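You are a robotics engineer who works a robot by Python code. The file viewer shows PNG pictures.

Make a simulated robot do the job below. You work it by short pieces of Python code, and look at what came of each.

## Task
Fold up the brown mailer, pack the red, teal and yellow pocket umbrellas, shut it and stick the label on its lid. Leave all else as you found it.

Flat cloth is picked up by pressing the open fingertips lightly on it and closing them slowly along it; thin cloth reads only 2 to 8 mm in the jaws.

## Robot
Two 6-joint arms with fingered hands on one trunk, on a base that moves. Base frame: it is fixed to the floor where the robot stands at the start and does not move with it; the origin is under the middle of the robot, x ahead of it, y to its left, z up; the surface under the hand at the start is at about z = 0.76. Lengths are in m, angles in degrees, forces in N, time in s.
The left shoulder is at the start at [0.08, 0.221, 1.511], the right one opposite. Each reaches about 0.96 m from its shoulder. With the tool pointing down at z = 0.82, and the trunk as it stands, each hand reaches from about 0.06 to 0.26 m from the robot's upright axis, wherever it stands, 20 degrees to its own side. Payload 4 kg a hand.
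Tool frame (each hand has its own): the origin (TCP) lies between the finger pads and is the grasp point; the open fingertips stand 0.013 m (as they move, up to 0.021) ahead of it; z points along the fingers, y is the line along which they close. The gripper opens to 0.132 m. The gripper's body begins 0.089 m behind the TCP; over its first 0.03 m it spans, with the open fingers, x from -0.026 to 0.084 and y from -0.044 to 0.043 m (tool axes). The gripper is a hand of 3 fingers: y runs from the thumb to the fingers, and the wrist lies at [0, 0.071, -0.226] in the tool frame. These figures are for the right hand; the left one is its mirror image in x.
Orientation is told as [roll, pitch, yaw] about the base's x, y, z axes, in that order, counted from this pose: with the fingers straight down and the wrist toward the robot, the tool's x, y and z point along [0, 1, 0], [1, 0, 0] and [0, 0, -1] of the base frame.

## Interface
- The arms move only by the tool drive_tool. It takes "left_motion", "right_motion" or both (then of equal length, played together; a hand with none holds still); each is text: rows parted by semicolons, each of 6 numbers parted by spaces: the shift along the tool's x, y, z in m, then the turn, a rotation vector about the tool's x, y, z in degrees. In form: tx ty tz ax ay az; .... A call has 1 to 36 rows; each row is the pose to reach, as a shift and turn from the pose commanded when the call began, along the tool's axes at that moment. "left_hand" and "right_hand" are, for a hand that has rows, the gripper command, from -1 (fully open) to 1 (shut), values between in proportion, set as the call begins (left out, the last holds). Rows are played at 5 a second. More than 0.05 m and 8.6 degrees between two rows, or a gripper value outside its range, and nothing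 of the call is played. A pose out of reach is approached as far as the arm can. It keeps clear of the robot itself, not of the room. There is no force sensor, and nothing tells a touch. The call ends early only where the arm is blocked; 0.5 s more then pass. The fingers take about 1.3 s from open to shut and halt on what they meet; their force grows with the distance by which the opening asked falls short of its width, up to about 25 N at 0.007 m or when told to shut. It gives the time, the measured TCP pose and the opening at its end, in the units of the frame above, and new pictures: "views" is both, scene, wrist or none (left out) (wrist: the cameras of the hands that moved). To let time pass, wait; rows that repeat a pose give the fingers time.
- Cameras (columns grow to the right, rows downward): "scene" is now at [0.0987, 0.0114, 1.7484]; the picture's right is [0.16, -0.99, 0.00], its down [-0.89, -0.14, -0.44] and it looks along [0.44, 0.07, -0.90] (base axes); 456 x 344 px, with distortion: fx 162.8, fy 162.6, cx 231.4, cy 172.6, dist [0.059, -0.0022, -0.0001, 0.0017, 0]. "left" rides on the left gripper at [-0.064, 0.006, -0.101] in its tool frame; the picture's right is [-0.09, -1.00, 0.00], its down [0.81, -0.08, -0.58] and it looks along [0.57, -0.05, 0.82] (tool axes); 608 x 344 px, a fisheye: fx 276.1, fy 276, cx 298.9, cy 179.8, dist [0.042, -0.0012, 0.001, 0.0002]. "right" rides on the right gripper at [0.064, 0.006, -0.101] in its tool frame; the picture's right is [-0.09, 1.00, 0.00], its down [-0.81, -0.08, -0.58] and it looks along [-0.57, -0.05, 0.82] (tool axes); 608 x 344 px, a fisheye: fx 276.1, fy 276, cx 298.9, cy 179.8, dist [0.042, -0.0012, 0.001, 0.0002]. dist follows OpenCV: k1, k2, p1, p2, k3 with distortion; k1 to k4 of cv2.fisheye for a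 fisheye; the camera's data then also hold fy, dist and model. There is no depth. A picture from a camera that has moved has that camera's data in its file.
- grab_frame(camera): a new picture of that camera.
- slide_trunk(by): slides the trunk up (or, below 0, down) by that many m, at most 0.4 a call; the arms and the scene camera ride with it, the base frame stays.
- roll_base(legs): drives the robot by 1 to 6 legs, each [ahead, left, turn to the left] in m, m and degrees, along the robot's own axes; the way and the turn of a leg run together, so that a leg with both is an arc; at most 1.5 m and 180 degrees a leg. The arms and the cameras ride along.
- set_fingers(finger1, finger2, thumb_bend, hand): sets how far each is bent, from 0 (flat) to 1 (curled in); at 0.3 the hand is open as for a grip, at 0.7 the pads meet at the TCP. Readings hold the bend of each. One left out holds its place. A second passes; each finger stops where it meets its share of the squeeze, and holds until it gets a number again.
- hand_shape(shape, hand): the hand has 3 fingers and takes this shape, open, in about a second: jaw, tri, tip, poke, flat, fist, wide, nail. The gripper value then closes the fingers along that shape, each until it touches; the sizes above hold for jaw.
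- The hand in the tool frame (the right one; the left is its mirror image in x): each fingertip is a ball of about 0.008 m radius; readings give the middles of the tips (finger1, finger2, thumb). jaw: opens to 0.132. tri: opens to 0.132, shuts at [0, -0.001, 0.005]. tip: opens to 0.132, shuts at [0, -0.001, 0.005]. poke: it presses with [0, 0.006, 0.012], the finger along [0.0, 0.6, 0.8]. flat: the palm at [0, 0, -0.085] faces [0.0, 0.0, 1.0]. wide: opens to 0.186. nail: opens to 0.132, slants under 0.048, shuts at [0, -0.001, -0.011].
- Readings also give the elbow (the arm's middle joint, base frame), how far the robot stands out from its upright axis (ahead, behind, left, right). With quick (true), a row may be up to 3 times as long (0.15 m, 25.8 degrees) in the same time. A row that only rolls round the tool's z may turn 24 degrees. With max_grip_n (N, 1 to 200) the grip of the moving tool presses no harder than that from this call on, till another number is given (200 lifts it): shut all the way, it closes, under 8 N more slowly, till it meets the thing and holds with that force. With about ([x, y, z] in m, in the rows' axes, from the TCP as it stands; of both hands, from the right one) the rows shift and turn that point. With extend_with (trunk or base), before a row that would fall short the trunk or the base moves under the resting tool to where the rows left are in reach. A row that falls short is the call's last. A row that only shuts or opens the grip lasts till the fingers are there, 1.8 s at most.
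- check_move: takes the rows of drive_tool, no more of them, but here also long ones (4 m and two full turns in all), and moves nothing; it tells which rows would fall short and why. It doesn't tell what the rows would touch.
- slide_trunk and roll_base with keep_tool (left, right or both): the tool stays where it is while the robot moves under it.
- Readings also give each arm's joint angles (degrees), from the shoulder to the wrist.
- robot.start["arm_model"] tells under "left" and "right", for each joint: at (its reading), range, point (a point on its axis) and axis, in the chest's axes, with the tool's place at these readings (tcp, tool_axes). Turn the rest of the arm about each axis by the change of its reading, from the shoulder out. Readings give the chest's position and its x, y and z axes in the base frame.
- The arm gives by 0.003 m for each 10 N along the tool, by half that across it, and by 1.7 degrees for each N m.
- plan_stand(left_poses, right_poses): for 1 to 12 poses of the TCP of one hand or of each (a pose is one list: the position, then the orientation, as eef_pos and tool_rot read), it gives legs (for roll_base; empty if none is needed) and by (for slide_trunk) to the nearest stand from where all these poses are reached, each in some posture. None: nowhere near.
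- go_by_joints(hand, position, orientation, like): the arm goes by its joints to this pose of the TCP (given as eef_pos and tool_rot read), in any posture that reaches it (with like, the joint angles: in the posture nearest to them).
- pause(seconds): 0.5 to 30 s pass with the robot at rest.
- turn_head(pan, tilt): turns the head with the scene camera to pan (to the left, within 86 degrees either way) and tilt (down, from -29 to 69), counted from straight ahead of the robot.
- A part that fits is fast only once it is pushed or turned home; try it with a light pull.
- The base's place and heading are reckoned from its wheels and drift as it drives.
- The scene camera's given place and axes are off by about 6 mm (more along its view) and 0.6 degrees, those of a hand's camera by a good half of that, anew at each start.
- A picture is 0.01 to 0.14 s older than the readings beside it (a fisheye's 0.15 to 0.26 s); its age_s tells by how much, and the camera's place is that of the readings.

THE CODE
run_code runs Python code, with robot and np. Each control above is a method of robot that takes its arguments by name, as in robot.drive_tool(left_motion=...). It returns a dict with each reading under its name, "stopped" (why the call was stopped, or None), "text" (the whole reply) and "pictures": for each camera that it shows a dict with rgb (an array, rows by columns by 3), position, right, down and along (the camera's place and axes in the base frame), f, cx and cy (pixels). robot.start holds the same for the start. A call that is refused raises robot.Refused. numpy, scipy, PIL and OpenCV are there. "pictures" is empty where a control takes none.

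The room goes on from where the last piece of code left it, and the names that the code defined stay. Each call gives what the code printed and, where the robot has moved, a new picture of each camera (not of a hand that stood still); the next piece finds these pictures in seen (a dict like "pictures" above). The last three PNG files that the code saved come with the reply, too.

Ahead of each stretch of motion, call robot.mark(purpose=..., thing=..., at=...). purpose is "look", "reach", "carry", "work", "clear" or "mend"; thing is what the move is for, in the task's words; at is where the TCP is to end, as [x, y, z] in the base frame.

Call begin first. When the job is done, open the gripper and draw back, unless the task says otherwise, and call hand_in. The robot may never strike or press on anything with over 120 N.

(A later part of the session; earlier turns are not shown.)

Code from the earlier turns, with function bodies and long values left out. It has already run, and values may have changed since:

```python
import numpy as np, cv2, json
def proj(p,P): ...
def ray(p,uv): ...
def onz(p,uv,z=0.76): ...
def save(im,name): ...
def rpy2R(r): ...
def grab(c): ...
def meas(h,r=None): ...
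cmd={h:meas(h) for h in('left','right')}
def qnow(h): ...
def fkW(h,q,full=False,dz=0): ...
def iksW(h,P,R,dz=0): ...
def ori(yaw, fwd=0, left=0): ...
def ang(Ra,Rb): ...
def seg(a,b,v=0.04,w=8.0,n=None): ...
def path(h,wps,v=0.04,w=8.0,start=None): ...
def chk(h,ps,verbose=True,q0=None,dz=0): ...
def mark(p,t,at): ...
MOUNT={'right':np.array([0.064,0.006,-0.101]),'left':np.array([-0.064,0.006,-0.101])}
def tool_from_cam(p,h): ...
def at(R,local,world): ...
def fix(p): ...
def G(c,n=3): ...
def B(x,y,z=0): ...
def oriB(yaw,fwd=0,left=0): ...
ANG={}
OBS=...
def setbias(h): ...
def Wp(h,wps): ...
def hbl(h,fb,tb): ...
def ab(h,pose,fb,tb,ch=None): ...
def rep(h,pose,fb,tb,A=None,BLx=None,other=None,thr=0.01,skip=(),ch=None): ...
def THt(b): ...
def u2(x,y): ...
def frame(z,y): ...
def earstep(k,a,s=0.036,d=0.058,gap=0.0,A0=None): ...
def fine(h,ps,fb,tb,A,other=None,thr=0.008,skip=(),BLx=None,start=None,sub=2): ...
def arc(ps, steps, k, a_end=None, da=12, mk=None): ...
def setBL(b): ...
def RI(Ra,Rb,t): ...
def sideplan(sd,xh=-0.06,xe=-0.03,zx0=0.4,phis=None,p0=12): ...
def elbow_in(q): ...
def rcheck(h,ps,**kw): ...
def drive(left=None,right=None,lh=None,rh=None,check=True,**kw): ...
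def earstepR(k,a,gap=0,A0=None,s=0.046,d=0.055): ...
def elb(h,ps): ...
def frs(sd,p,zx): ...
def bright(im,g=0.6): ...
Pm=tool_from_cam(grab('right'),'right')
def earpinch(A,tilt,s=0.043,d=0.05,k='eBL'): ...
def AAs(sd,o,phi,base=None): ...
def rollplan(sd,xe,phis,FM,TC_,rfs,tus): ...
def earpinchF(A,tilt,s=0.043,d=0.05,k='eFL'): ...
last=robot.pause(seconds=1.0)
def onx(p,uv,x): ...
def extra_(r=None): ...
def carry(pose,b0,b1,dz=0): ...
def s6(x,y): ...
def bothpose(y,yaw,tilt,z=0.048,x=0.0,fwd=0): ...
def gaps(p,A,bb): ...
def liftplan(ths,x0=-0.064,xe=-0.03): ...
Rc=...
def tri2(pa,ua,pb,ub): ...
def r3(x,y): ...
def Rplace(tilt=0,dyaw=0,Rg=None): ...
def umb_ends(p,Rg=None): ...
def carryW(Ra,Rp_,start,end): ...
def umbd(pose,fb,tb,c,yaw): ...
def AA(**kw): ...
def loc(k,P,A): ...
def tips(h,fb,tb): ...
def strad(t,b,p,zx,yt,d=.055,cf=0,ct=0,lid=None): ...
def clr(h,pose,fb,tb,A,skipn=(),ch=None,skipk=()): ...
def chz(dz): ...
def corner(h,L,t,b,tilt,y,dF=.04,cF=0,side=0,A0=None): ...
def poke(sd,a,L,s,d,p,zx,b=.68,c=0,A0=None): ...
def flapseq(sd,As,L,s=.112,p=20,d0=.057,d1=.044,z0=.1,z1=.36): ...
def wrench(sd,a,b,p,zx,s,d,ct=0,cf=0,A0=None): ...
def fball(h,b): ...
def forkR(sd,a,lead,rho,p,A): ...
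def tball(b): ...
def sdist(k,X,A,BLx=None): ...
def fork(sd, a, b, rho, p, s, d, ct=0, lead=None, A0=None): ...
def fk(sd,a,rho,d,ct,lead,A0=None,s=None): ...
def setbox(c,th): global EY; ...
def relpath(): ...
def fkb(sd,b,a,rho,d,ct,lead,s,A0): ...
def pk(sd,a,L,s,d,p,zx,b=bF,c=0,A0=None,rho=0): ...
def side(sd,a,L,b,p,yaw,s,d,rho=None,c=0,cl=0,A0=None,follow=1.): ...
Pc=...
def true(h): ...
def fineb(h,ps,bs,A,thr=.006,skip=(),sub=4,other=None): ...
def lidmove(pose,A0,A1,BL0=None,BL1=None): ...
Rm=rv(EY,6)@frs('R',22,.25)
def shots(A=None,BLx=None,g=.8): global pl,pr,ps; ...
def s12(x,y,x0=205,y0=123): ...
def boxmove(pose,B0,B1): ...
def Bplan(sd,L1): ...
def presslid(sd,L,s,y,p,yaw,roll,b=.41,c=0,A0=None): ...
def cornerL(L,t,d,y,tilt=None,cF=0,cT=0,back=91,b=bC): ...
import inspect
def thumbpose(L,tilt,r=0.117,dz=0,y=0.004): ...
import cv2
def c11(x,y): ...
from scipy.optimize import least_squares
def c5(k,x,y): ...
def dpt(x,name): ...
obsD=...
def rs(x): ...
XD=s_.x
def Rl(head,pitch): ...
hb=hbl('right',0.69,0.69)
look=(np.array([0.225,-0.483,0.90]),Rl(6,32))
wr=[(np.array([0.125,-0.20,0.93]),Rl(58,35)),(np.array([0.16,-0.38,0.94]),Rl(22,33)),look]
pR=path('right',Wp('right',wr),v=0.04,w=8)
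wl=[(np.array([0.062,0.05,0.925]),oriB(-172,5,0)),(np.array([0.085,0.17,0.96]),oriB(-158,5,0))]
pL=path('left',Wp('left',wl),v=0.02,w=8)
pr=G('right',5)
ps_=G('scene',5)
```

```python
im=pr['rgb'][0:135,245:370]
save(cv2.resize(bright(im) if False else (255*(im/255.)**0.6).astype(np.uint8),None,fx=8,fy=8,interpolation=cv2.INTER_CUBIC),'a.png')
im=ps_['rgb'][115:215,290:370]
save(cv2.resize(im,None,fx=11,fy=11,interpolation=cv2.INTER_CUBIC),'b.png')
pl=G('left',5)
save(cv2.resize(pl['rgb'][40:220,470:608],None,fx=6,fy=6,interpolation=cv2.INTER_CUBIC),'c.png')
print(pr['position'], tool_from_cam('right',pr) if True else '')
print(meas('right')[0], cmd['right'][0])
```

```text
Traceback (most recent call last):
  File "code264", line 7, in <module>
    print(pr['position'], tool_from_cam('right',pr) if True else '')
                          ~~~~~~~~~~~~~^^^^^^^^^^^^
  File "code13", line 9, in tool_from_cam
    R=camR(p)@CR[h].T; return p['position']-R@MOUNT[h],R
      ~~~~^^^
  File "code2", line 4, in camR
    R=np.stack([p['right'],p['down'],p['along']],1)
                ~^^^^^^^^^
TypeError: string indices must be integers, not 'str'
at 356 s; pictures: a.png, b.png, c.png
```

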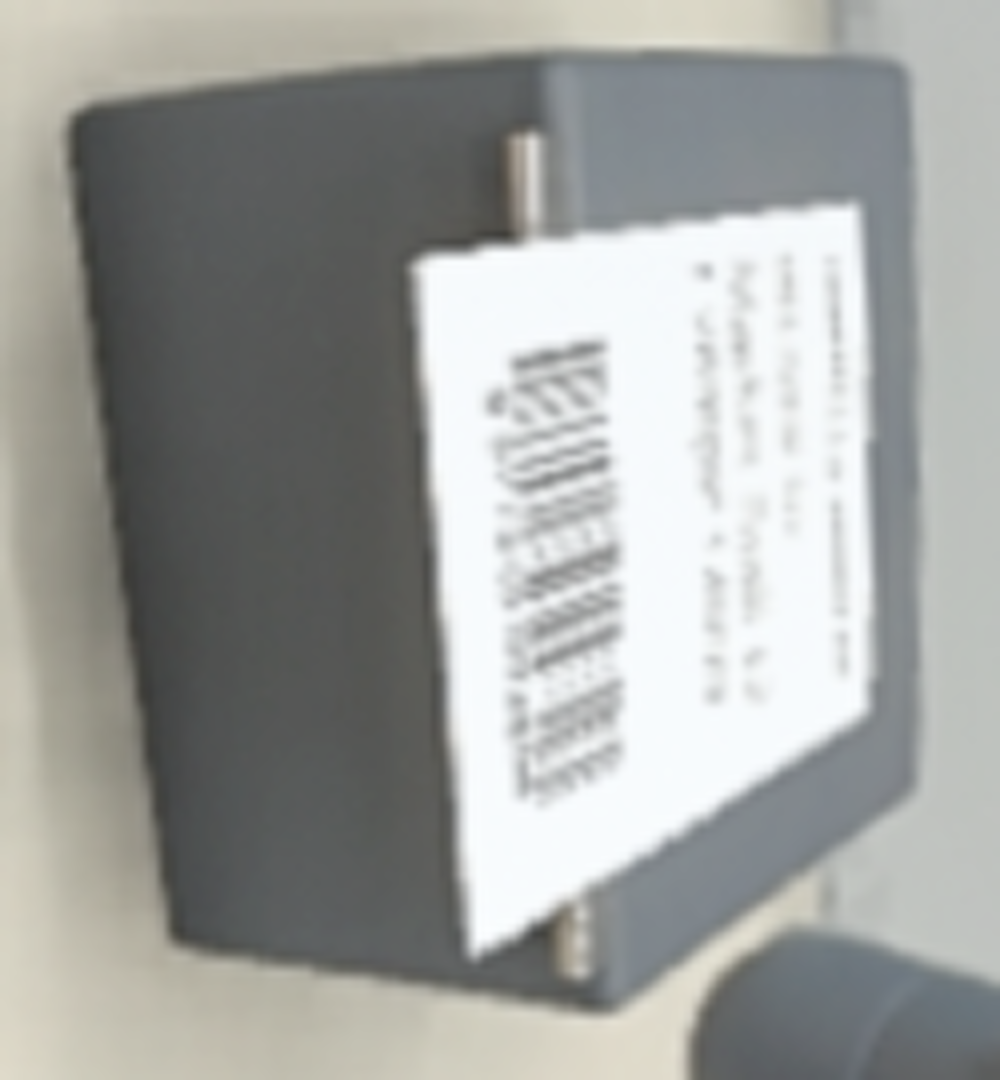

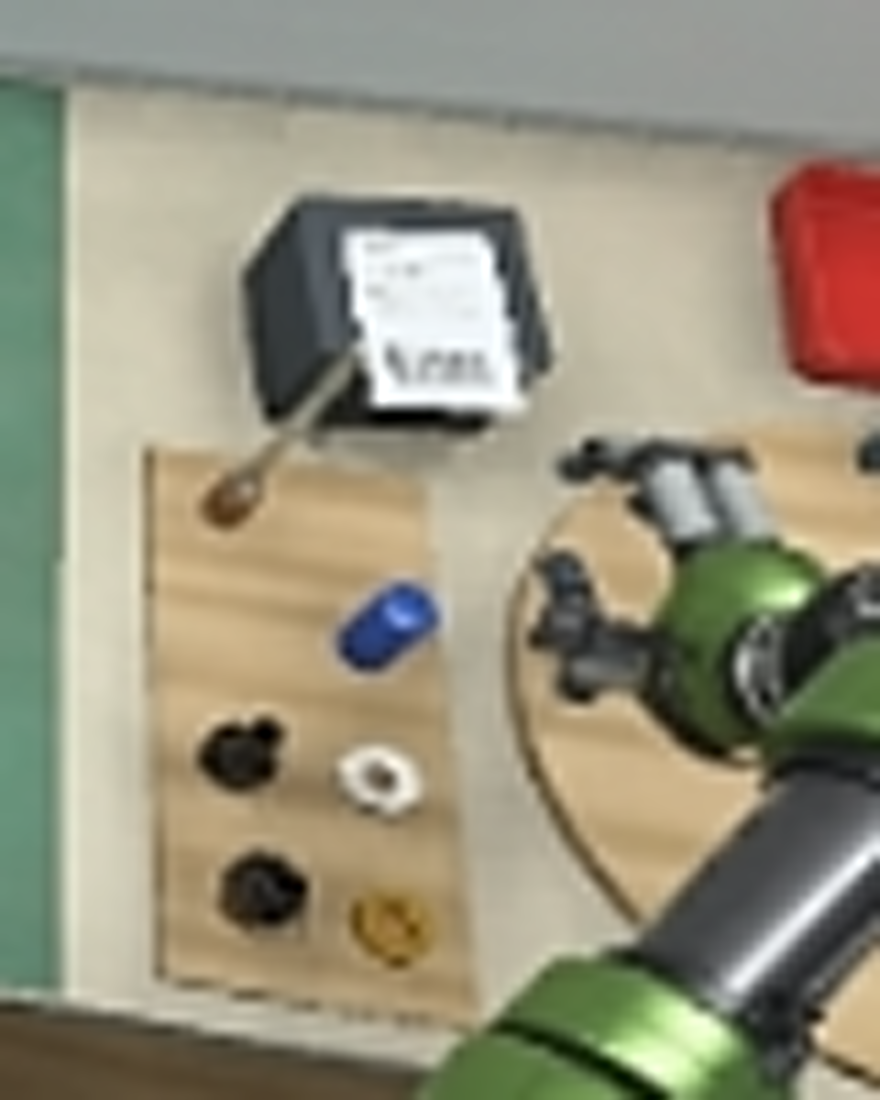

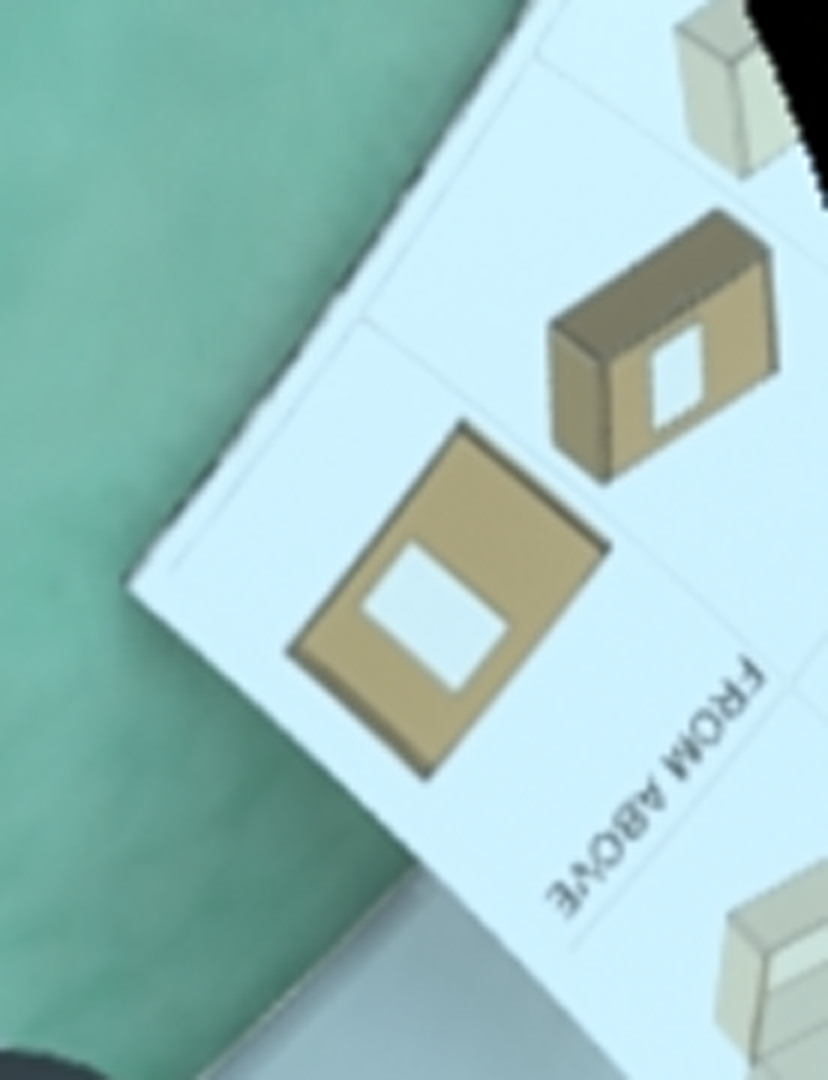

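```python
def c6l(x,y): return (470+(x+.5)/6-.5,40+(y+.5)/6-.5)
def nrm(p,uv):
    d=ray(p,uv); d=np.array(d).reshape(-1,3)[-1]
    c=np.array([d@p['right'],d@p['down'],d@p['along']]); return c[:2]/c[2]
src=np.array([nrm(pl,c6l(*u)) for u in [(462,420),(287,652),(427,781),(612,547)]],np.float32)
dst=np.array([(-0.0875,0.1325),(-0.0875,-0.1325),(0.0875,-0.1325),(0.0875,0.1325)],np.float32)
H=cv2.getPerspectiveTransform(src,dst)
lc=cv2.perspectiveTransform(np.array([[nrm(pl,c6l(*u)) for u in [(412,541),(361,606),(457,694),(509,627)]]],np.float32),H)[0]
print(np.round(lc,4), lc.mean(0))
def c8(x,y): return (245+(x+.5)/8-.5,(y+.5)/8-.5)
obs2=[(pr,'Lfl',c8(412,260)),(pr,'Lfr',c8(470,960)),(pr,'Lbl',c8(860,203)),(pr,'Lbr',c8(872,712)),(pr,'tfl',c8(552,47)),(pr,'tbl',c8(910,62)),(pr,'tbr',c8(918,792)),(pr,'tfr',c8(612,1015)),(pr,'bfl',c8(68,112)),(pr,'bfr',c8(170,942))]
def rs2(x):
    a=[proj(p,dpt(x,n)[None])[0]-np.array(u) for p,n,u in obs2]
    b=[(proj(p,dpt(x,n)[None])[0]-np.array(u))*0.7 for p,n,u in obsD]
    return np.concatenate(a+b)
s_=least_squares(rs2,XD); XD2=s_.x; print(np.round(XD2,4)); print(np.round(rs2(XD2).reshape(-1,2),1).T)
for n in ['Lfl','Lfr','Lbl','Lbr','tfl','tfr']: print(n,np.round(dpt(XD2,n),4))
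def rs3(x): return np.concatenate([proj(p,dpt(x,n)[None])[0]-np.array(u) for p,n,u in obs2])
s_=least_squares(rs3,XD); XD3=s_.x; print(np.round(XD3,4)); print(np.round(rs3(XD3).reshape(-1,2),1).T)
for n in ['Lfl','Lfr','Lbl','Lbr','tfl','tfr']: print(n,np.round(dpt(XD3,n),4))
print('blue top',tri2(pr,(161,80),ps_,c11(410,605)))
print('shaft base',onz(ps_,c11(225,510),0.775),'top at',[np.round(onz(ps_,c11(358,357),z)[0],3) for z in (0.92,0.93,0.945)])
print(tool_from_cam(pr,'right')[0], meas('right')[0], cmd['right'][0])
```

```text
[[-0.0592  0.0187]
 [-0.0601 -0.0562]
 [ 0.0582 -0.0574]
 [ 0.0575  0.0181]] [-0.00088197 -0.01919042]
[ 4.1610e-01 -4.5560e-01  4.3653e+00  1.0760e-01  1.1780e-01  7.2200e-02
 -8.5900e-02  3.2900e-02  7.7800e-02 -9.0000e-04]
[[ 0.2 -0.1  0.  -0.4  0.1 -0.6 -0.6 -0.6 -0.9 -0.3 -1.  -1.3 -1.4 -1.1
  -1.2 -1.  -1.  -1.  -0.8 -0.9  0.2  0.1 -0.4 -0.8 -1.7  0.   1.6  1.1
   0.2]
 [ 0.1  0.3  0.1 -0.2  1.   0.3 -0.   0.2 -0.   0.6  0.3 -0.2  0.2  0.
  -0.  -0.1 -0.3 -0.2 -0.1 -0.2  0.8  0.8 -0.7  1.1  2.   1.2  1.8 -0.1
   0.4]]
Lfl [ 0.3276 -0.4243  0.8352]
Lfr [ 0.3335 -0.5019  0.8352]
Lbl [ 0.446  -0.4153  0.8352]
Lbr [ 0.4519 -0.4929  0.8352]
tfl [ 0.358  -0.401   0.8347]
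tfr [ 0.367  -0.5185  0.8347]
[ 4.1760e-01 -4.5540e-01  4.2827e+00  1.0870e-01  1.1840e-01  7.2000e-02
 -8.7200e-02  3.2000e-02  7.7900e-02 -1.1000e-03]
[[ 0.2 -0.2  0.2 -0.3  0.5 -0.1 -0.1 -0.3 -0.3  0.2]
 [-0.1  0.2  0.1 -0.2  0.5  0.  -0.3 -0.1 -0.6  0.4]]
Lfl [ 0.3278 -0.4242  0.835 ]
Lfr [ 0.3336 -0.5018  0.835 ]
Lbl [ 0.4468 -0.4153  0.835 ]
Lbr [ 0.4526 -0.4929  0.835 ]
tfl [ 0.359  -0.4004  0.8345]
tfr [ 0.3679 -0.5185  0.8345]
blue top (array([ 0.2057, -0.4421,  0.8319]), np.float64(1.0))
shaft base [[ 0.2879957  -0.37973206  0.775     ]] top at [array([ 0.29 , -0.381,  0.92 ]), array([ 0.282, -0.376,  0.93 ]), array([ 0.27 , -0.368,  0.945])]
[ 0.21850987 -0.48167293  0.90465991] [ 0.22289385 -0.48495333  0.8963    ] [ 0.22567963 -0.48230559  0.89572679]
at 356 s; pictures: none, as the robot has not moved
```

```python
raw=robot.grab_frame(camera='right')
q=raw['pictures']['right']
print({k:(np.round(v,4) if not isinstance(v,(str,type(None))) and k!='rgb' else None) for k,v in q.items() if k!='rgb'})
print(raw['right_eef_pos'],raw['right_tool_rot'],raw['right_fingertips'],raw['right_joint angles'] if 'right_joint angles' in raw else '')
Rr=rpy2R(raw['right_tool_rot']) 
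print(np.round(Rr.T@(np.array(q['position'])-np.array(raw['right_eef_pos'])),4), MOUNT)
Pm,Rm=meas('right'); Pc,Rc=tool_from_cam(pr,'right')
print(np.round(Rm.T@(Pc-Pm),4), np.round(Rm.T@(pr['position']-Pm),4), ang(Rm,Rc))
print('fk',fkW('right',qnow('right'))[0])
img=cv2.resize(pr['rgb'],None,fx=2,fy=2,interpolation=cv2.INTER_CUBIC).copy()
for (P,R),col in [((Pm,Rm),(255,0,0)),((Pc,Rc),(0,255,0))]:
    for t in raw['right_fingertips']:
        c=P+R@np.array(t); uv=proj(pr,c[None])[0]; rad=0.008/np.linalg.norm(c-pr['position'])*276*2
        cv2.circle(img,tuple(np.round((uv+.5)*2-.5).astype(int)),int(rad),col,1)
save(img[150:500,380:850].repeat(2,0).repeat(2,1),'a.png')
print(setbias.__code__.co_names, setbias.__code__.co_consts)
```

```text
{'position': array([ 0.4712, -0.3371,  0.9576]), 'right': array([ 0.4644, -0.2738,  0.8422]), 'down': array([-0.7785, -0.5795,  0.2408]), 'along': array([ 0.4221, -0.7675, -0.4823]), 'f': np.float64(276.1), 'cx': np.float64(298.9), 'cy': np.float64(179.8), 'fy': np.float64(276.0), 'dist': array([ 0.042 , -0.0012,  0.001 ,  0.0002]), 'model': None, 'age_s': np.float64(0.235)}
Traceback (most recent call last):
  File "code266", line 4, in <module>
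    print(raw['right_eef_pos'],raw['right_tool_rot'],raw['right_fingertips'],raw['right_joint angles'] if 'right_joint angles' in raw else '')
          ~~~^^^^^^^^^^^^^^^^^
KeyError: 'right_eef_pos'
at 356 s; pictures: none, as the robot has not moved
```

```python
print(raw.keys()); print(raw['text'][:600])
raw=last
print(raw['right_eef_pos'],raw['right_tool_rot'],raw['right_fingertips'])
Rr=rpy2R(raw['right_tool_rot']) 
print(np.round(Rr.T@(np.array(q['position'])-np.array(raw['right_eef_pos'])),4), MOUNT)
print(np.round(Rr.T@(np.array(seen['right']['position'])-np.array(raw['right_eef_pos'])),4))
Pm,Rm=meas('right'); Pc,Rc=tool_from_cam(pr,'right')
print(np.round(Rm.T@(Pc-Pm),4), np.round(Rm.T@(pr['position']-Pm),4), ang(Rm,Rc))
print('fk',fkW('right',qnow('right'))[0])
img=cv2.resize(pr['rgb'],None,fx=2,fy=2,interpolation=cv2.INTER_CUBIC).copy()
for (P,R),col in [((Pm,Rm),(255,0,0)),((Pc,Rc),(0,255,0))]:
    for t in raw['right_fingertips']:
        c=P+R@np.array(t); uv=proj(pr,c[None])[0]; rad=0.008/np.linalg.norm(c-pr['position'])*276*2
        cv2.circle(img,tuple(np.round((uv+.5)*2-.5).astype(int)),int(rad),col,1)
save(img[150:500,380:850].repeat(2,0).repeat(2,1),'a.png')
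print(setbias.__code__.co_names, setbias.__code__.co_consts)
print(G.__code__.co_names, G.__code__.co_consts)
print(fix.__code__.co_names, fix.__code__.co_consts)
```

```text
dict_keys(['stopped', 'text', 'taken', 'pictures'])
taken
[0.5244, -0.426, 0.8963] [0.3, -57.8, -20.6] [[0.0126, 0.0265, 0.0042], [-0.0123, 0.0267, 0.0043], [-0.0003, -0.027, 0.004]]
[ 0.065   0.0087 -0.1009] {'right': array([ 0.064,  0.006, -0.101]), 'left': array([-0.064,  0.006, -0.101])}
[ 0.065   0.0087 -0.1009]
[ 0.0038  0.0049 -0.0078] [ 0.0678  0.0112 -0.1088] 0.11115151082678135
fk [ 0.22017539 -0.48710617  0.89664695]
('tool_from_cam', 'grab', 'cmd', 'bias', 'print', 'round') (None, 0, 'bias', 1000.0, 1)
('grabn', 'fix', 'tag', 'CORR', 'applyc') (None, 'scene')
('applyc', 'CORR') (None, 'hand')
at 356 s; pictures: a.png
```

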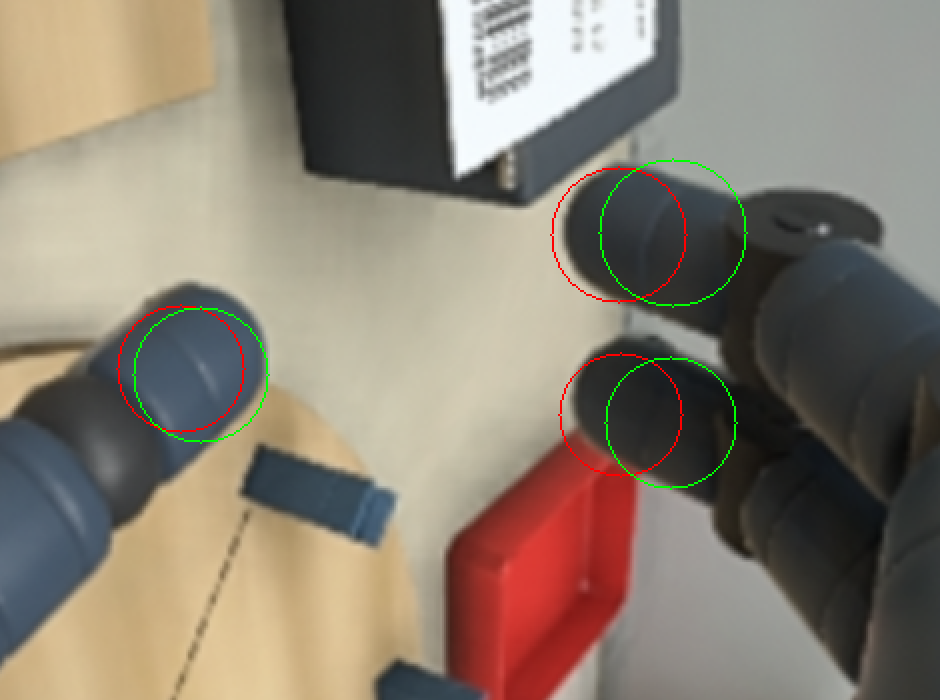

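```python
setbias('right'); setbias('left')
OBS['disp']=([0.357,-0.52,0.76],[0.478,-0.392,0.834])
OBS['parts']=([0.02,-0.47,0.76],[0.17,-0.345,0.835])
OBS['blue']=([0.186,-0.462,0.76],[0.226,-0.423,0.834])
OBS['shaft']=([0.275,-0.382,0.76],[0.293,-0.363,0.945])
OBS['knob']=([0.27,-0.385,0.76],[0.3,-0.355,0.81])
hb=hbl('right',0.69,0.69)
for a in hb: print(np.array(a).shape)
nm=[a for a in hb if isinstance(np.array(a).ravel()[0],str)][0]
arr=[np.array(a) for a in hb if not isinstance(np.array(a).ravel()[0],str)]
C=[a for a in arr if a.ndim==2][0]; rr=[a for a in arr if a.ndim==1][0]
for n,c,r_ in zip(nm,C,rr):
    if n.startswith('th') or n.startswith('cam') or n.startswith('pal'): print(n,np.round(c,3),r_)
LF=(dpt(XD3,'Lfl')+dpt(XD3,'Lfr'))/2; eL=np.array([np.cos(np.radians(4.3)),np.sin(np.radians(4.3)),0]); eT=np.array([-eL[1],eL[0],0])
def gpose(pitch,head=7,d=0.017,t=-0.003,dz=0):
    R=Rl(head,pitch)
    return at(R,np.array([0,0,0.0045]),LF+d*eL+t*eT+np.array([0,0,dz]))
for pitch in [20,25,30,35]:
    print(pitch)
    rep('right',gpose(pitch),0.62,0.62,ANG,thr=0.03)
    R=Rl(5.7,pitch)
    rep('right',at(R,THt(0.7),B(-0.046,-0.022,0.078+0.012)),0.7,0.7,ANG,thr=0.015)
```

```text
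bias right [-1.7 -1.8  2.7]
bias left [ 0.8 -2.4  0.9]
(56,)
(47, 3)
(56,)
thp [ 0.    -0.028 -0.077] 0.0105
thp [ 0.    -0.034 -0.065] 0.0105
thp [ 0.    -0.04  -0.052] 0.0105
thp [ 0.    -0.046 -0.04 ] 0.0105
thm [ 0.    -0.042 -0.033] 0.0095
thm [ 0.    -0.037 -0.026] 0.0095
thm [ 0.    -0.033 -0.019] 0.0095
thm [ 0.    -0.028 -0.012] 0.0095
tht [ 0.    -0.024 -0.008] 0.008
tht [ 0.    -0.019 -0.003] 0.008
tht [ 0.    -0.014  0.001] 0.008
tht [ 0.    -0.01   0.005] 0.008
palm [ 0.   -0.02 -0.11] 0.027
palm [ 0.   -0.02 -0.13] 0.027
palm [ 0.    0.   -0.11] 0.027
palm [ 0.    0.   -0.13] 0.027
palm [ 0.    0.02 -0.11] 0.027
palm [ 0.    0.02 -0.13] 0.027
cam [ 0.04   0.006 -0.108] 0.02
cam [ 0.066  0.006 -0.108] 0.02
20
25
30
35
at 356 s; pictures: none, as the robot has not moved
```

```python
for pitch in [20,25,30,35]:
    print(pitch)
    print('  ',rep('right',gpose(pitch),0.6,0.6,ANG,thr=0.03))
    R=Rl(5.7,pitch)
    print('  ',rep('right',at(R,THt(0.7),B(-0.046,-0.022,0.078+0.012)),0.7,0.7,ANG,thr=0.015))
    print('   low', min((R@c)[2]-r_ for n,c,r_ in zip(nm,C,rr) if n.startswith('th'))-(R@THt(0.69))[2])
```

```text
20
   blue:cam=27 blue:palm=1 blue:thp=27 board:thm=20 board:thp=19 board:tht=23 disp:f1t=16 disp:f2t=16 disp:thm=28 disp:tht=9 parts:palm=27 shaft:cam=28 q=[31, 30, 45, 22, -52, -47]
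   front:thm=-8 front:thp=-1 lid:thm=-9 lid:thp=7 lid:tht=-2 tuck:thm=-9 tuck:thp=7 tuck:tht=14 q=[-41, -16, 106, -19, -66, 40]
   low -0.02996336935081488
25
   blue:palm=10 blue:thp=29 board:thm=22 board:thp=24 board:tht=25 disp:f1t=15 disp:f2t=15 disp:tht=11 shaft:cam=25 q=[30, 31, 46, 17, -57, -43]
   front:thm=-7 front:thp=0 lid:thm=-6 lid:thp=8 lid:tht=0 tuck:thm=-6 tuck:thp=8 tuck:tht=14 q=[-39, -15, 107, -15, -72, 36]
   low -0.025163869646251454
30
   blue:palm=19 board:thm=25 board:tht=28 disp:f1t=14 disp:f2t=14 disp:tht=13 shaft:cam=21 q=[29, 33, 45, 13, -62, -40]
   front:thm=-5 front:thp=1 lid:thm=-3 lid:thp=10 lid:tht=1 tuck:thm=-3 tuck:thp=10 tuck:tht=14 q=[-38, -13, 108, -11, -79, 33]
   low -0.02025276903939349
35
   blue:palm=28 board:thm=28 disp:f1t=13 disp:f2t=13 disp:tht=15 shaft:cam=16 q=[28, 35, 44, 9, -66, -37]
   front:thm=-1 front:thp=4 lid:thm=0 lid:thp=12 lid:tht=3 tuck:thm=1 tuck:thp=12 tuck:tht=14 q=[-36, -11, 108, -8, -85, 31]
   low -0.015603382861447024
at 356 s; pictures: none, as the robot has not moved
```

```python
gp=gpose(33,head=9)
pre=(gp[0]-0.05*gp[1][:,2],gp[1])
pR=path('right',Wp('right',[pre]),v=0.025,w=8)
pR=pR+path('right',Wp('right',[gp]),v=0.012,w=8,start=pR[-1])
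chk('right',pR)
fineb('right',pR,0.59,ANG,thr=0.022)
mark('reach','label',gp[0])
r=drive(right=pR)
pr=G('right',5)
save(cv2.resize(pr['rgb'],None,fx=2,fy=2,interpolation=cv2.INTER_CUBIC),'a.png')
```

```text
right 9 rows; ik err 0.0000 min [ 29.  17.  41.  11. -83. -42.] max [ 35.  35.  79.  12. -64. -41.] end [ 29.  35.  41.  11. -64. -41.] maxstep 7.0
   1 blue:thm=19 [34, 20, 75, 12, -81, -41] 
   2 blue:thm=17 blue:thp=19 [33, 23, 69, 11, -78, -41] 
   3 blue:thm=17 blue:thp=15 [32, 26, 62, 11, -75, -41] 
   4 blue:thm=21 blue:thp=16 [31, 27, 59, 11, -73, -41] 
   5 blue:thp=20 [30, 29, 56, 11, -71, -41] 
   7 disp:f1t=21 disp:f2t=20 [29, 33, 48, 11, -67, -41] 
   8 disp:f1t=15 disp:f2t=15 disp:tht=15 shaft:cam=22 [29, 35, 43, 11, -64, -41] 
right P=[ 0.3452 -0.4636  0.8357] dP=[-0.6 -0.1  1. ] dR=0.2 gap=0.0357 bend=[0.59, 0.59, 0.59] q=[ 29.  34.  43.  11. -64. -41.]
at 359 s; pictures: scene, right, a.png
```

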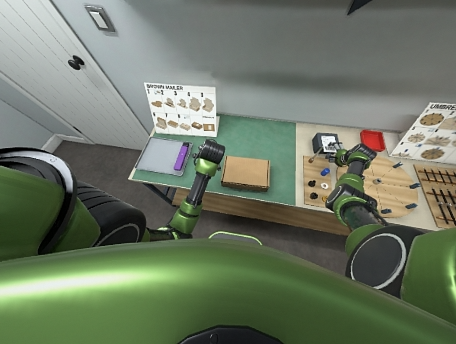

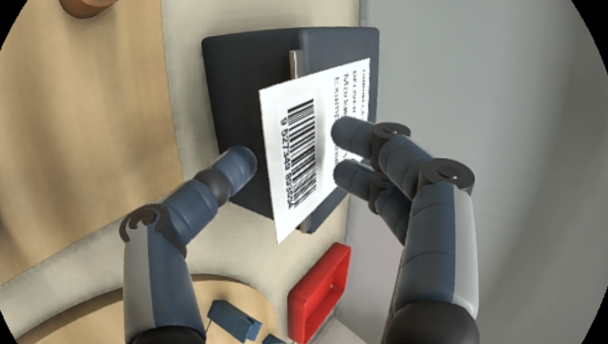

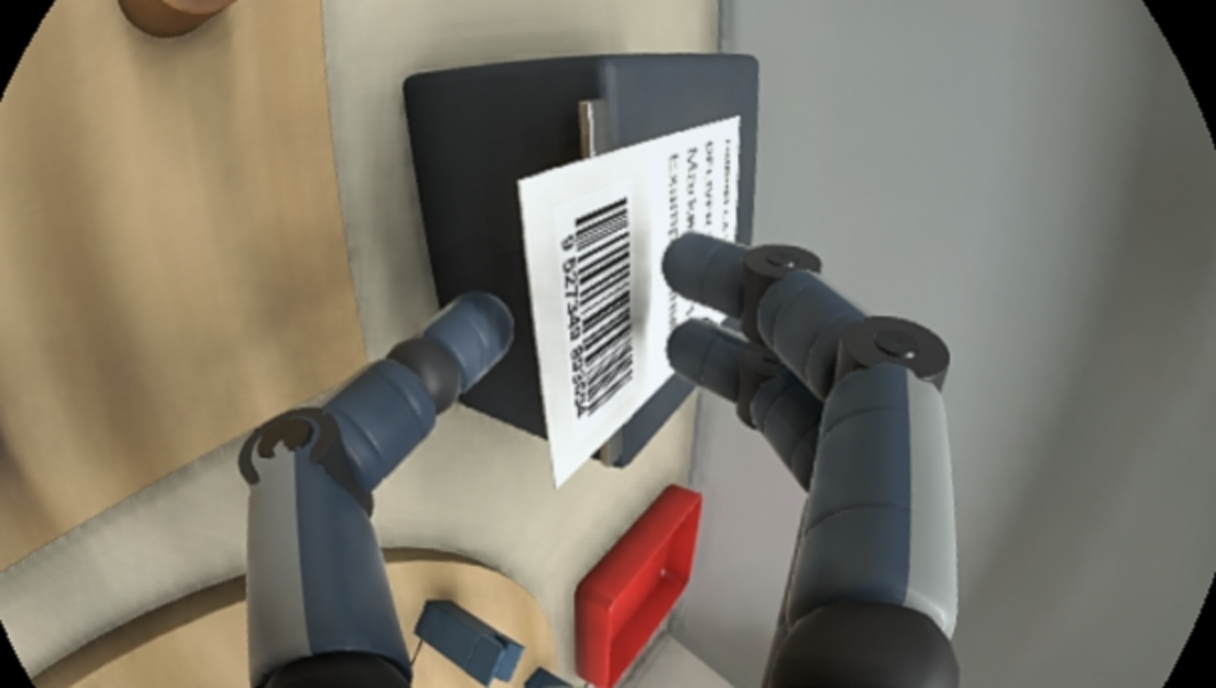

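```python
prA=obs2[0][0]
for n,u in [('Lfl',(518,180)),('Lfr',(556,488)),('Lbl',(740,116))]:
    ua=[o[2] for o in obs2 if o[1]==n][0]
    print(n,tri2(prA,ua,pr,u2(*u)), np.round(onz(pr,u2(*u),0.835)[0],4), np.round(dpt(XD3,n),4))
setbias('right')
p,R=true('right')
for b in (0.59,0.68,0.7):
    print(b,[np.round([(p+R@t-LF)@eL,(p+R@t-LF)@eT,(p+R@t-LF)[2]],4) for t in tips('right',b,b)])
print('bar',np.round((onz(pr,u2(583,103),0.832)[0]-LF)@eL,4))
```

```text
Lfl (array([ 0.3235, -0.4239,  0.8371]), np.float64(0.6)) [ 0.3252 -0.4239  0.835 ] [ 0.3278 -0.4242  0.835 ]
Lfr (array([ 0.3338, -0.5016,  0.8341]), np.float64(0.9)) [ 0.3313 -0.4992  0.835 ] [ 0.3336 -0.5018  0.835 ]
Lbl (array([ 0.4544, -0.4151,  0.8311]), np.float64(0.6)) [ 0.442  -0.4151  0.835 ] [ 0.4468 -0.4153  0.835 ]
bias right [-0.6  2.3  1.3]
0.59 [array([0.0322, 0.0142, 0.0203]), array([ 0.0341, -0.0097,  0.0203]), array([ 0.0037, -0.0002, -0.0233])]
0.68 [array([0.024 , 0.0136, 0.0077]), array([ 0.026 , -0.0104,  0.0077]), array([ 0.0119,  0.0005, -0.0107])]
0.7 [array([0.0222, 0.0134, 0.0049]), array([ 0.0242, -0.0105,  0.0049]), array([ 0.0137,  0.0007, -0.0079])]
bar 0.0236
at 359 s; pictures: none, as the robot has not moved
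```

```python
mark('reach','label',gp[0])
r=drive(right=[cmd['right']],rh=1.0,max_grip_n=8)
pr=G('right',5)
save(cv2.resize(pr['rgb'],None,fx=2,fy=2,interpolation=cv2.INTER_CUBIC),'a.png')
print(last['right_fingertips'])
```

```text
right P=[ 0.345  -0.464   0.8365] dP=[-0.9 -0.5  1.8] dR=0.1 gap=0.0007 bend=[0.68, 0.68, 0.7] q=[ 29.  34.  44.  11. -65. -41.]
[[0.0121, 0.0118, 0.005], [-0.0118, 0.0108, 0.0058], [-0.0008, -0.0054, 0.0041]]
at 360 s; pictures: scene, right, a.png
```

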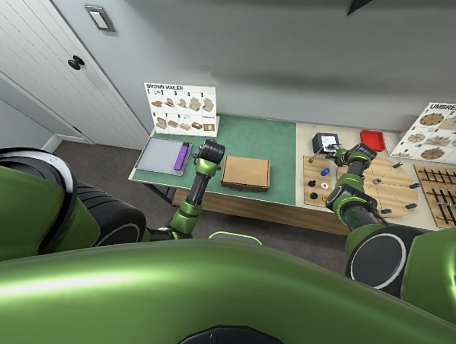

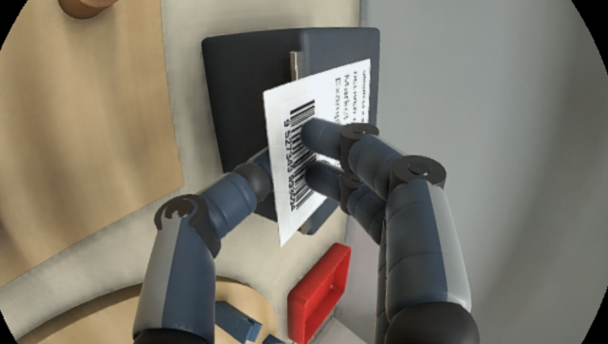

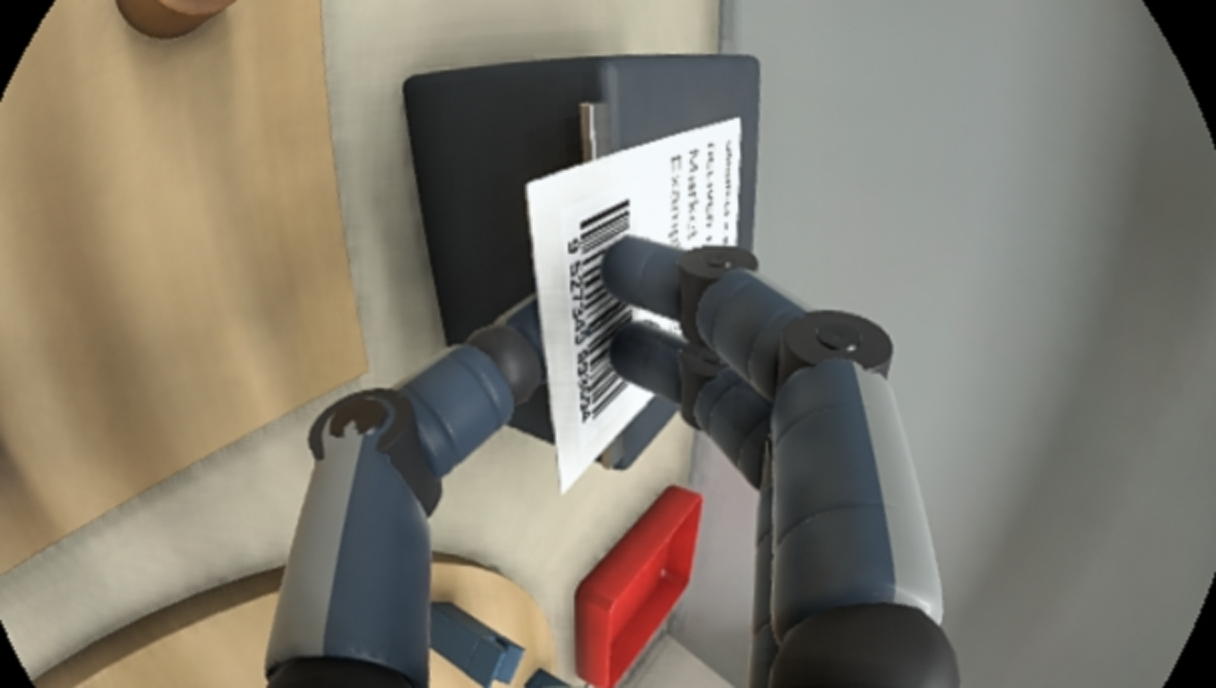

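```python
p0,R0=cmd['right']
pR=seg(cmd['right'],(p0+np.array([-0.004,-0.001,0.04]),R0),v=0.007)
chk('right',pR)
mark('carry','label',pR[-1][0])
r=drive(right=pR)
pr=G('right',5)
save(cv2.resize(pr['rgb'],None,fx=2,fy=2,interpolation=cv2.INTER_CUBIC),'a.png')
print(last['right_fingertips'])
```

```text
right 6 rows; ik err 0.0001 min [ 29.  32.  44.  11. -73. -41.] max [ 29.  34.  55.  11. -65. -39.] end [ 29.  32.  55.  11. -73. -39.] maxstep 2.0
right P=[ 0.3402 -0.4646  0.8749] dP=[-1.7 -0.1  0.2] dR=57.4 gap=0.0000 bend=[0.7, 0.7, 0.7] q=[ 30.  31.  55.  11. -74. -40.]
[[0.0121, 0.0086, 0.0045], [-0.0114, 0.0085, 0.0048], [-0.0004, -0.005, 0.003]]
at 362 s; pictures: scene, right, a.png
```

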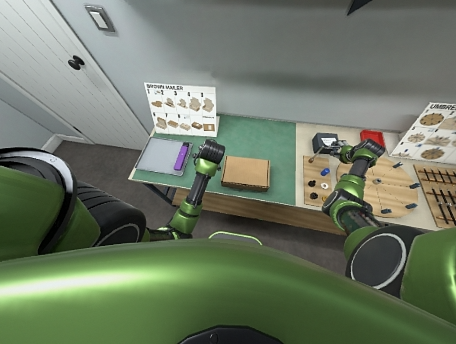

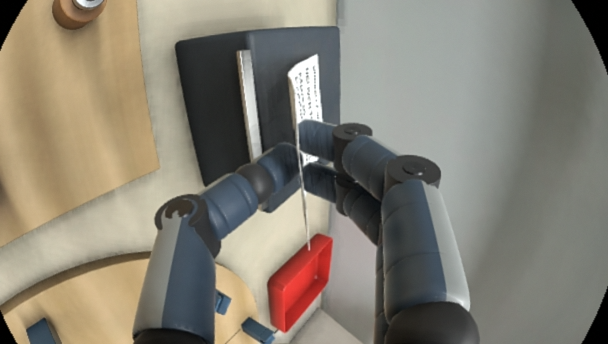

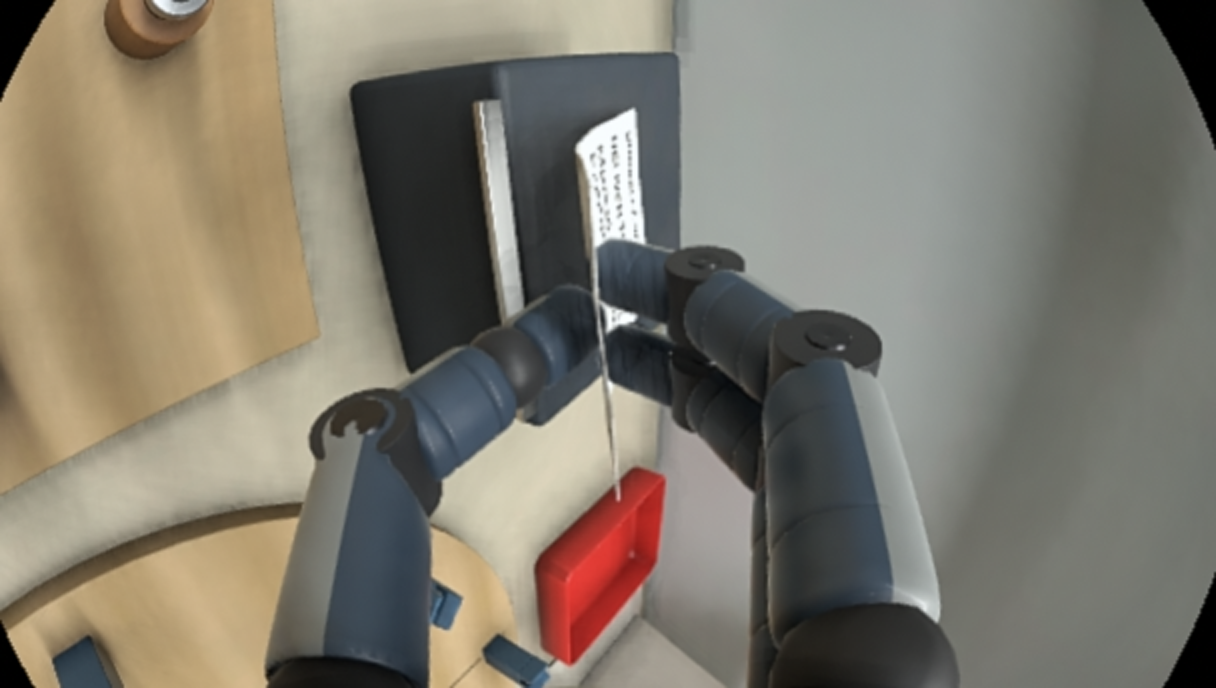

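```python
print(last['right_tool_rot'], last['stopped'], ang(tool_from_cam(grab('right'),'right')[1],cmd['right'][1]), ang(fkW('right',qnow('right'))[1],cmd['right'][1]))
print(last['text'][-900:])
print(np.round(onz(pr,u2(635,109),0.835)[0],4), np.round(onz(pr,u2(577,147),0.84)[0],4))
save(cv2.resize(pr['rgb'][40:260,260:350],None,fx=5,fy=5,interpolation=cv2.INTER_CUBIC),'a.png')
ps_=G('scene',5)
save(cv2.resize(ps_['rgb'][115:175,300:370],None,fx=14,fy=14,interpolation=cv2.INTER_CUBIC),'b.png')
```

```text
[0.1, -56.8, -17.8] None 0.27323328914140804 0.14273119043237253
left_fingertips: [[-0.012, 0.0351, 0.005], [0.0115, 0.0354, 0.0049], [-0.0008, -0.0376, 0.0041]]
left_joint angles: [-16.7, -4.4, 0.0, 124.8, -26.8, -83.6, -144.2]
left_elbow: [0.3718, 0.4421, 1.0419]
right_eef_pos: [0.6383, -0.4605, 0.8749]
right_tool_rot: [0.1, -56.8, -17.8]
right_finger_gap: 0.0
right_shape: jaw
right_bend: [0.7, 0.7, 0.7]
right_fingertips: [[0.0121, 0.0086, 0.0045], [-0.0114, 0.0085, 0.0048], [-0.0004, -0.005, 0.003]]
right_joint angles: [29.5, 31.3, 0.0, 55.4, 10.7, -73.5, -39.6]
right_elbow: [0.3004, -0.1344, 1.1151]
right joints allow a turn about the tool's z of: [300.0, -250.0]
trunk travel left (down, up): [-0.669, 0.171]
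robot x, y, heading: [0.1994, 0.2886, -25.9]
stands out: [0.746, 0.29, 0.309, 0.556]
chest position: [0.1997, 0.2837, 1.416]
chest axes: [[0.8991, -0.4376, -0.0023], [0.4377, 0.8991, 0.0009], [0.0017, -0.0018, 1.0]]
head pan, tilt: [9.1, 63.6]
[ 0.435  -0.4156  0.835 ] [ 0.3903 -0.4265  0.84  ]
at 362 s; pictures: a.png, b.png
```

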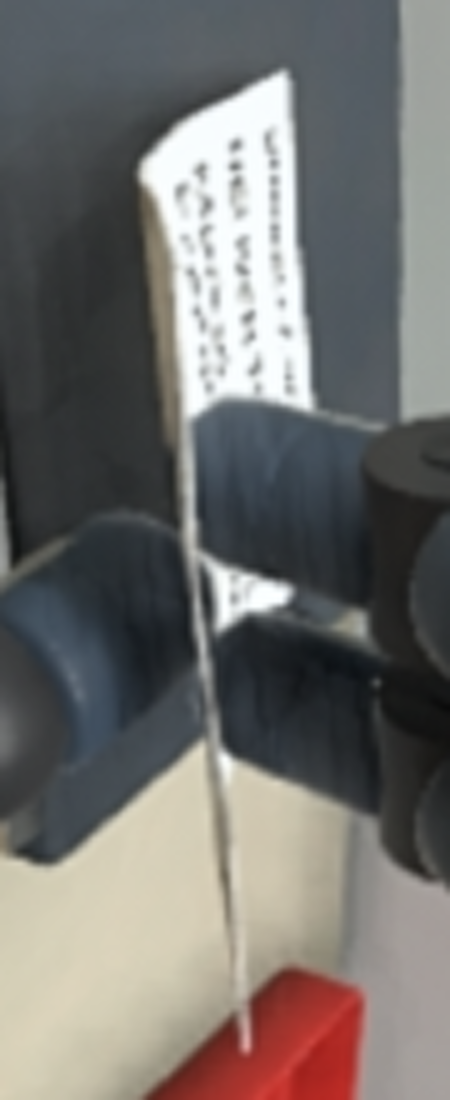

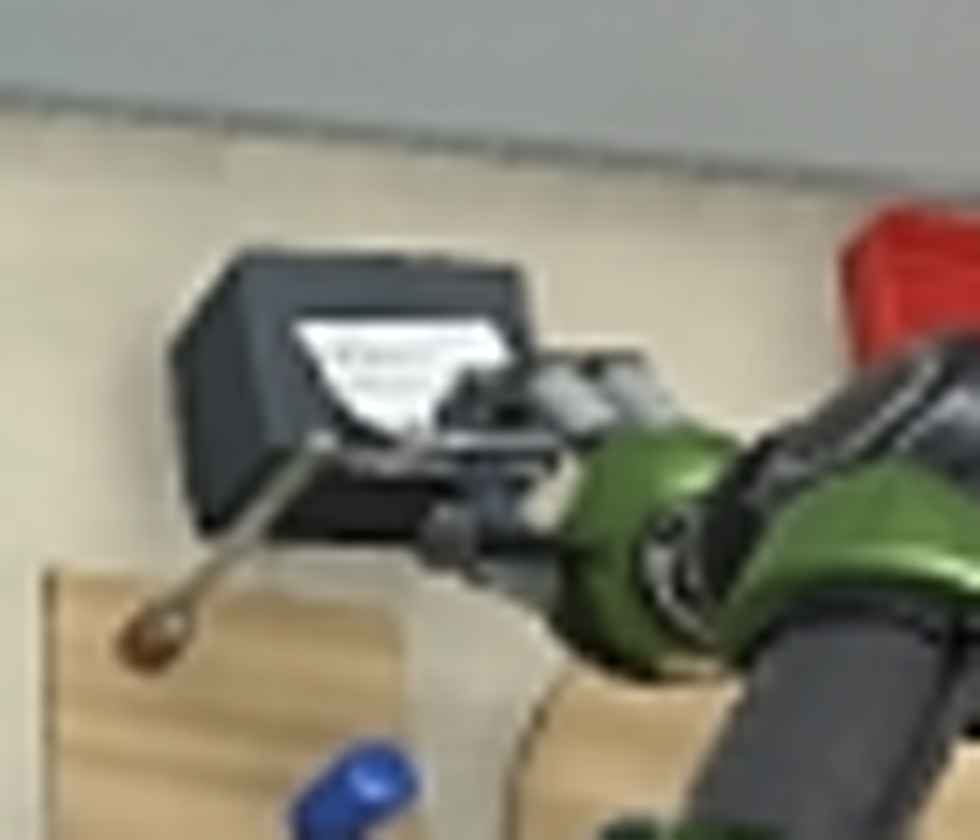

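```python
R0=np.array([[0.,1,0],[1,0,0],[0,0,-1]])
print(ang(meas('right')[1],cmd['right'][1]), ang(meas('left')[1],cmd['left'][1]), ang(oriB(-158,5,0),cmd['left'][1]))
import types,dis
mine={'pre','gp','C','rr','nm','arr','hb','H','src','dst','lc','q','raw','Rr','Pm','Rm','Pc','Rc','img','im','ims','pics','bl','fl','fr','rs','plan','look','wl','wr','pL','pR','LF','eL','eT','Rl','Rg','b','p','R','s','s_','u','v','k','n','f','t','a','c','P','L','p0','p1','R0','r','r_','po','tk','h','w','d','uv','z','x','e','col','rad','pitch','dz','fwd','yaw','ua','c5','c8','c11','nrm','dpt','gpose','u0','v0','ps','wps','c6l'}
def gl(co):
    s={i.argval for i in dis.get_instructions(co) if i.opname=='LOAD_GLOBAL'}
    for c in co.co_consts:
        if isinstance(c,types.CodeType): s|=gl(c)
    return s
for k_,f_ in list(globals().items()):
    if isinstance(f_,types.FunctionType) and f_.__code__.co_filename.startswith('code'):
        x_=gl(f_.__code__)&mine
        if x_: print(k_,x_,end='; ')
```

```text
0.20795575514180817 0.4054560931851882 1.3314462255116466e-15
rpy2R {'R0'}; R2rpy {'R0'}; ori {'R0'}; shots {'ps'}; rs {'dpt'}; rs2 {'dpt'}; rs3 {'dpt'}; gpose {'eT', 'LF', 'eL', 'Rl'};
at 362 s; pictures: none, as the robot has not moved
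```

```python
hov=(B(-0.047,-0.018,0.078+0.105),Rl(7.7,33))
wr=[(np.array([0.325,-0.468,0.93]),Rl(9,33)),(np.array([0.25,-0.478,0.965]),Rl(9,33)),(np.array([0.15,-0.44,0.97]),Rl(9,33)),(np.array([0.11,-0.30,0.965]),Rl(8.5,33)),hov]
pR=path('right',Wp('right',wr),v=0.028,w=8)
chk('right',pR); print(elb('right',pR))
fineb('right',pR,0.7,ANG,thr=0.025,other=(true('left'),0.53,0.53) if False else None)
# label clearance to the shaft, label taken as hanging along the tool z or lower
mn=9
for P_,R_ in pR:
    for droop in (0,15,30):
        dd=R_@np.array([0,-np.sin(np.radians(droop)),np.cos(np.radians(droop))])
        for s1 in np.linspace(-0.02,0.105,8):
            for t1 in (-0.05,0,0.05):
                q_=P_+s1*dd+t1*R_[:,0]
                lo,hi=OBS['shaft']; mn=min(mn,np.linalg.norm(np.maximum(0,np.maximum(np.array(lo)-q_,q_-np.array(hi)))))
print('label-shaft',mn)
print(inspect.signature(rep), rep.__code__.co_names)
a1=ab('right',pR[-1],0.7,0.7); a2=ab('left',true('left'),0.53,0.53)
print([np.array(x).shape for x in a1])
```

```text
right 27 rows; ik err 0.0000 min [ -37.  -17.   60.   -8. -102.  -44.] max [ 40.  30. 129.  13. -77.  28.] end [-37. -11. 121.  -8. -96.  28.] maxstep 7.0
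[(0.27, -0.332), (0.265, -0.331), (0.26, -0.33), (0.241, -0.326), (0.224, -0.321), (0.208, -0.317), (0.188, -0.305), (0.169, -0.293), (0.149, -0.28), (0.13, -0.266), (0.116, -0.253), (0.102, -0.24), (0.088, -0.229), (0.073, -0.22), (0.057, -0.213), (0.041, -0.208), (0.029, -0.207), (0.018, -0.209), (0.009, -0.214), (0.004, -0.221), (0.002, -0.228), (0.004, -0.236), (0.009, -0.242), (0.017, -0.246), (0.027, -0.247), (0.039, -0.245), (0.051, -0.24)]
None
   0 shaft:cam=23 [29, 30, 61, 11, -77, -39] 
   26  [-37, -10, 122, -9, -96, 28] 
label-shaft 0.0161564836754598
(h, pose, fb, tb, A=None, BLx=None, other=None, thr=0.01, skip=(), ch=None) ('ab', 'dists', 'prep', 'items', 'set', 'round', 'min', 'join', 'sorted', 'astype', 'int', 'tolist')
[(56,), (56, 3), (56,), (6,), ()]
at 362 s; pictures: none, as the robot has not moved
```

```python
def hh(pr_,pl_,br=0.7,bl_=0.53):
    a1=ab('right',pr_,br,br); a2=ab('left',pl_,bl_,bl_)
    D=np.linalg.norm(a1[1][:,None]-a2[1][None],axis=2)-a1[2][:,None]-a2[2][None]
    i,j=np.unravel_index(D.argmin(),D.shape); return round(D.min(),3),a1[0][i],a2[0][j]
print(hh(pR[-1],true('left')))
if hh(pR[-1],true('left'))[0]>0.025:
    mark('carry','label',hov[0])
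    r=drive(right=pR)
    pr=G('right',5); pl=G('left',5); ps_=G('scene',5)
    save(cv2.resize(pr['rgb'],None,fx=2,fy=2,interpolation=cv2.INTER_CUBIC),'a.png')
    save(cv2.resize(pl['rgb'],None,fx=2,fy=2,interpolation=cv2.INTER_CUBIC),'b.png')
    save(cv2.resize(ps_['rgb'][135:210,200:285],None,fx=12,fy=12,interpolation=cv2.INTER_CUBIC),'c.png')
```

```text
(np.float64(0.078), np.str_('cam'), np.str_('f2p'))
right P=[ 0.0811 -0.017   0.9465] dP=[-1.  -2.2  2.3] dR=0.6 gap=0.0000 bend=[0.7, 0.7, 0.7] q=[-36. -11. 123.  -8. -96.  27.]
at 369 s; pictures: scene, right, a.png, b.png, c.png
```

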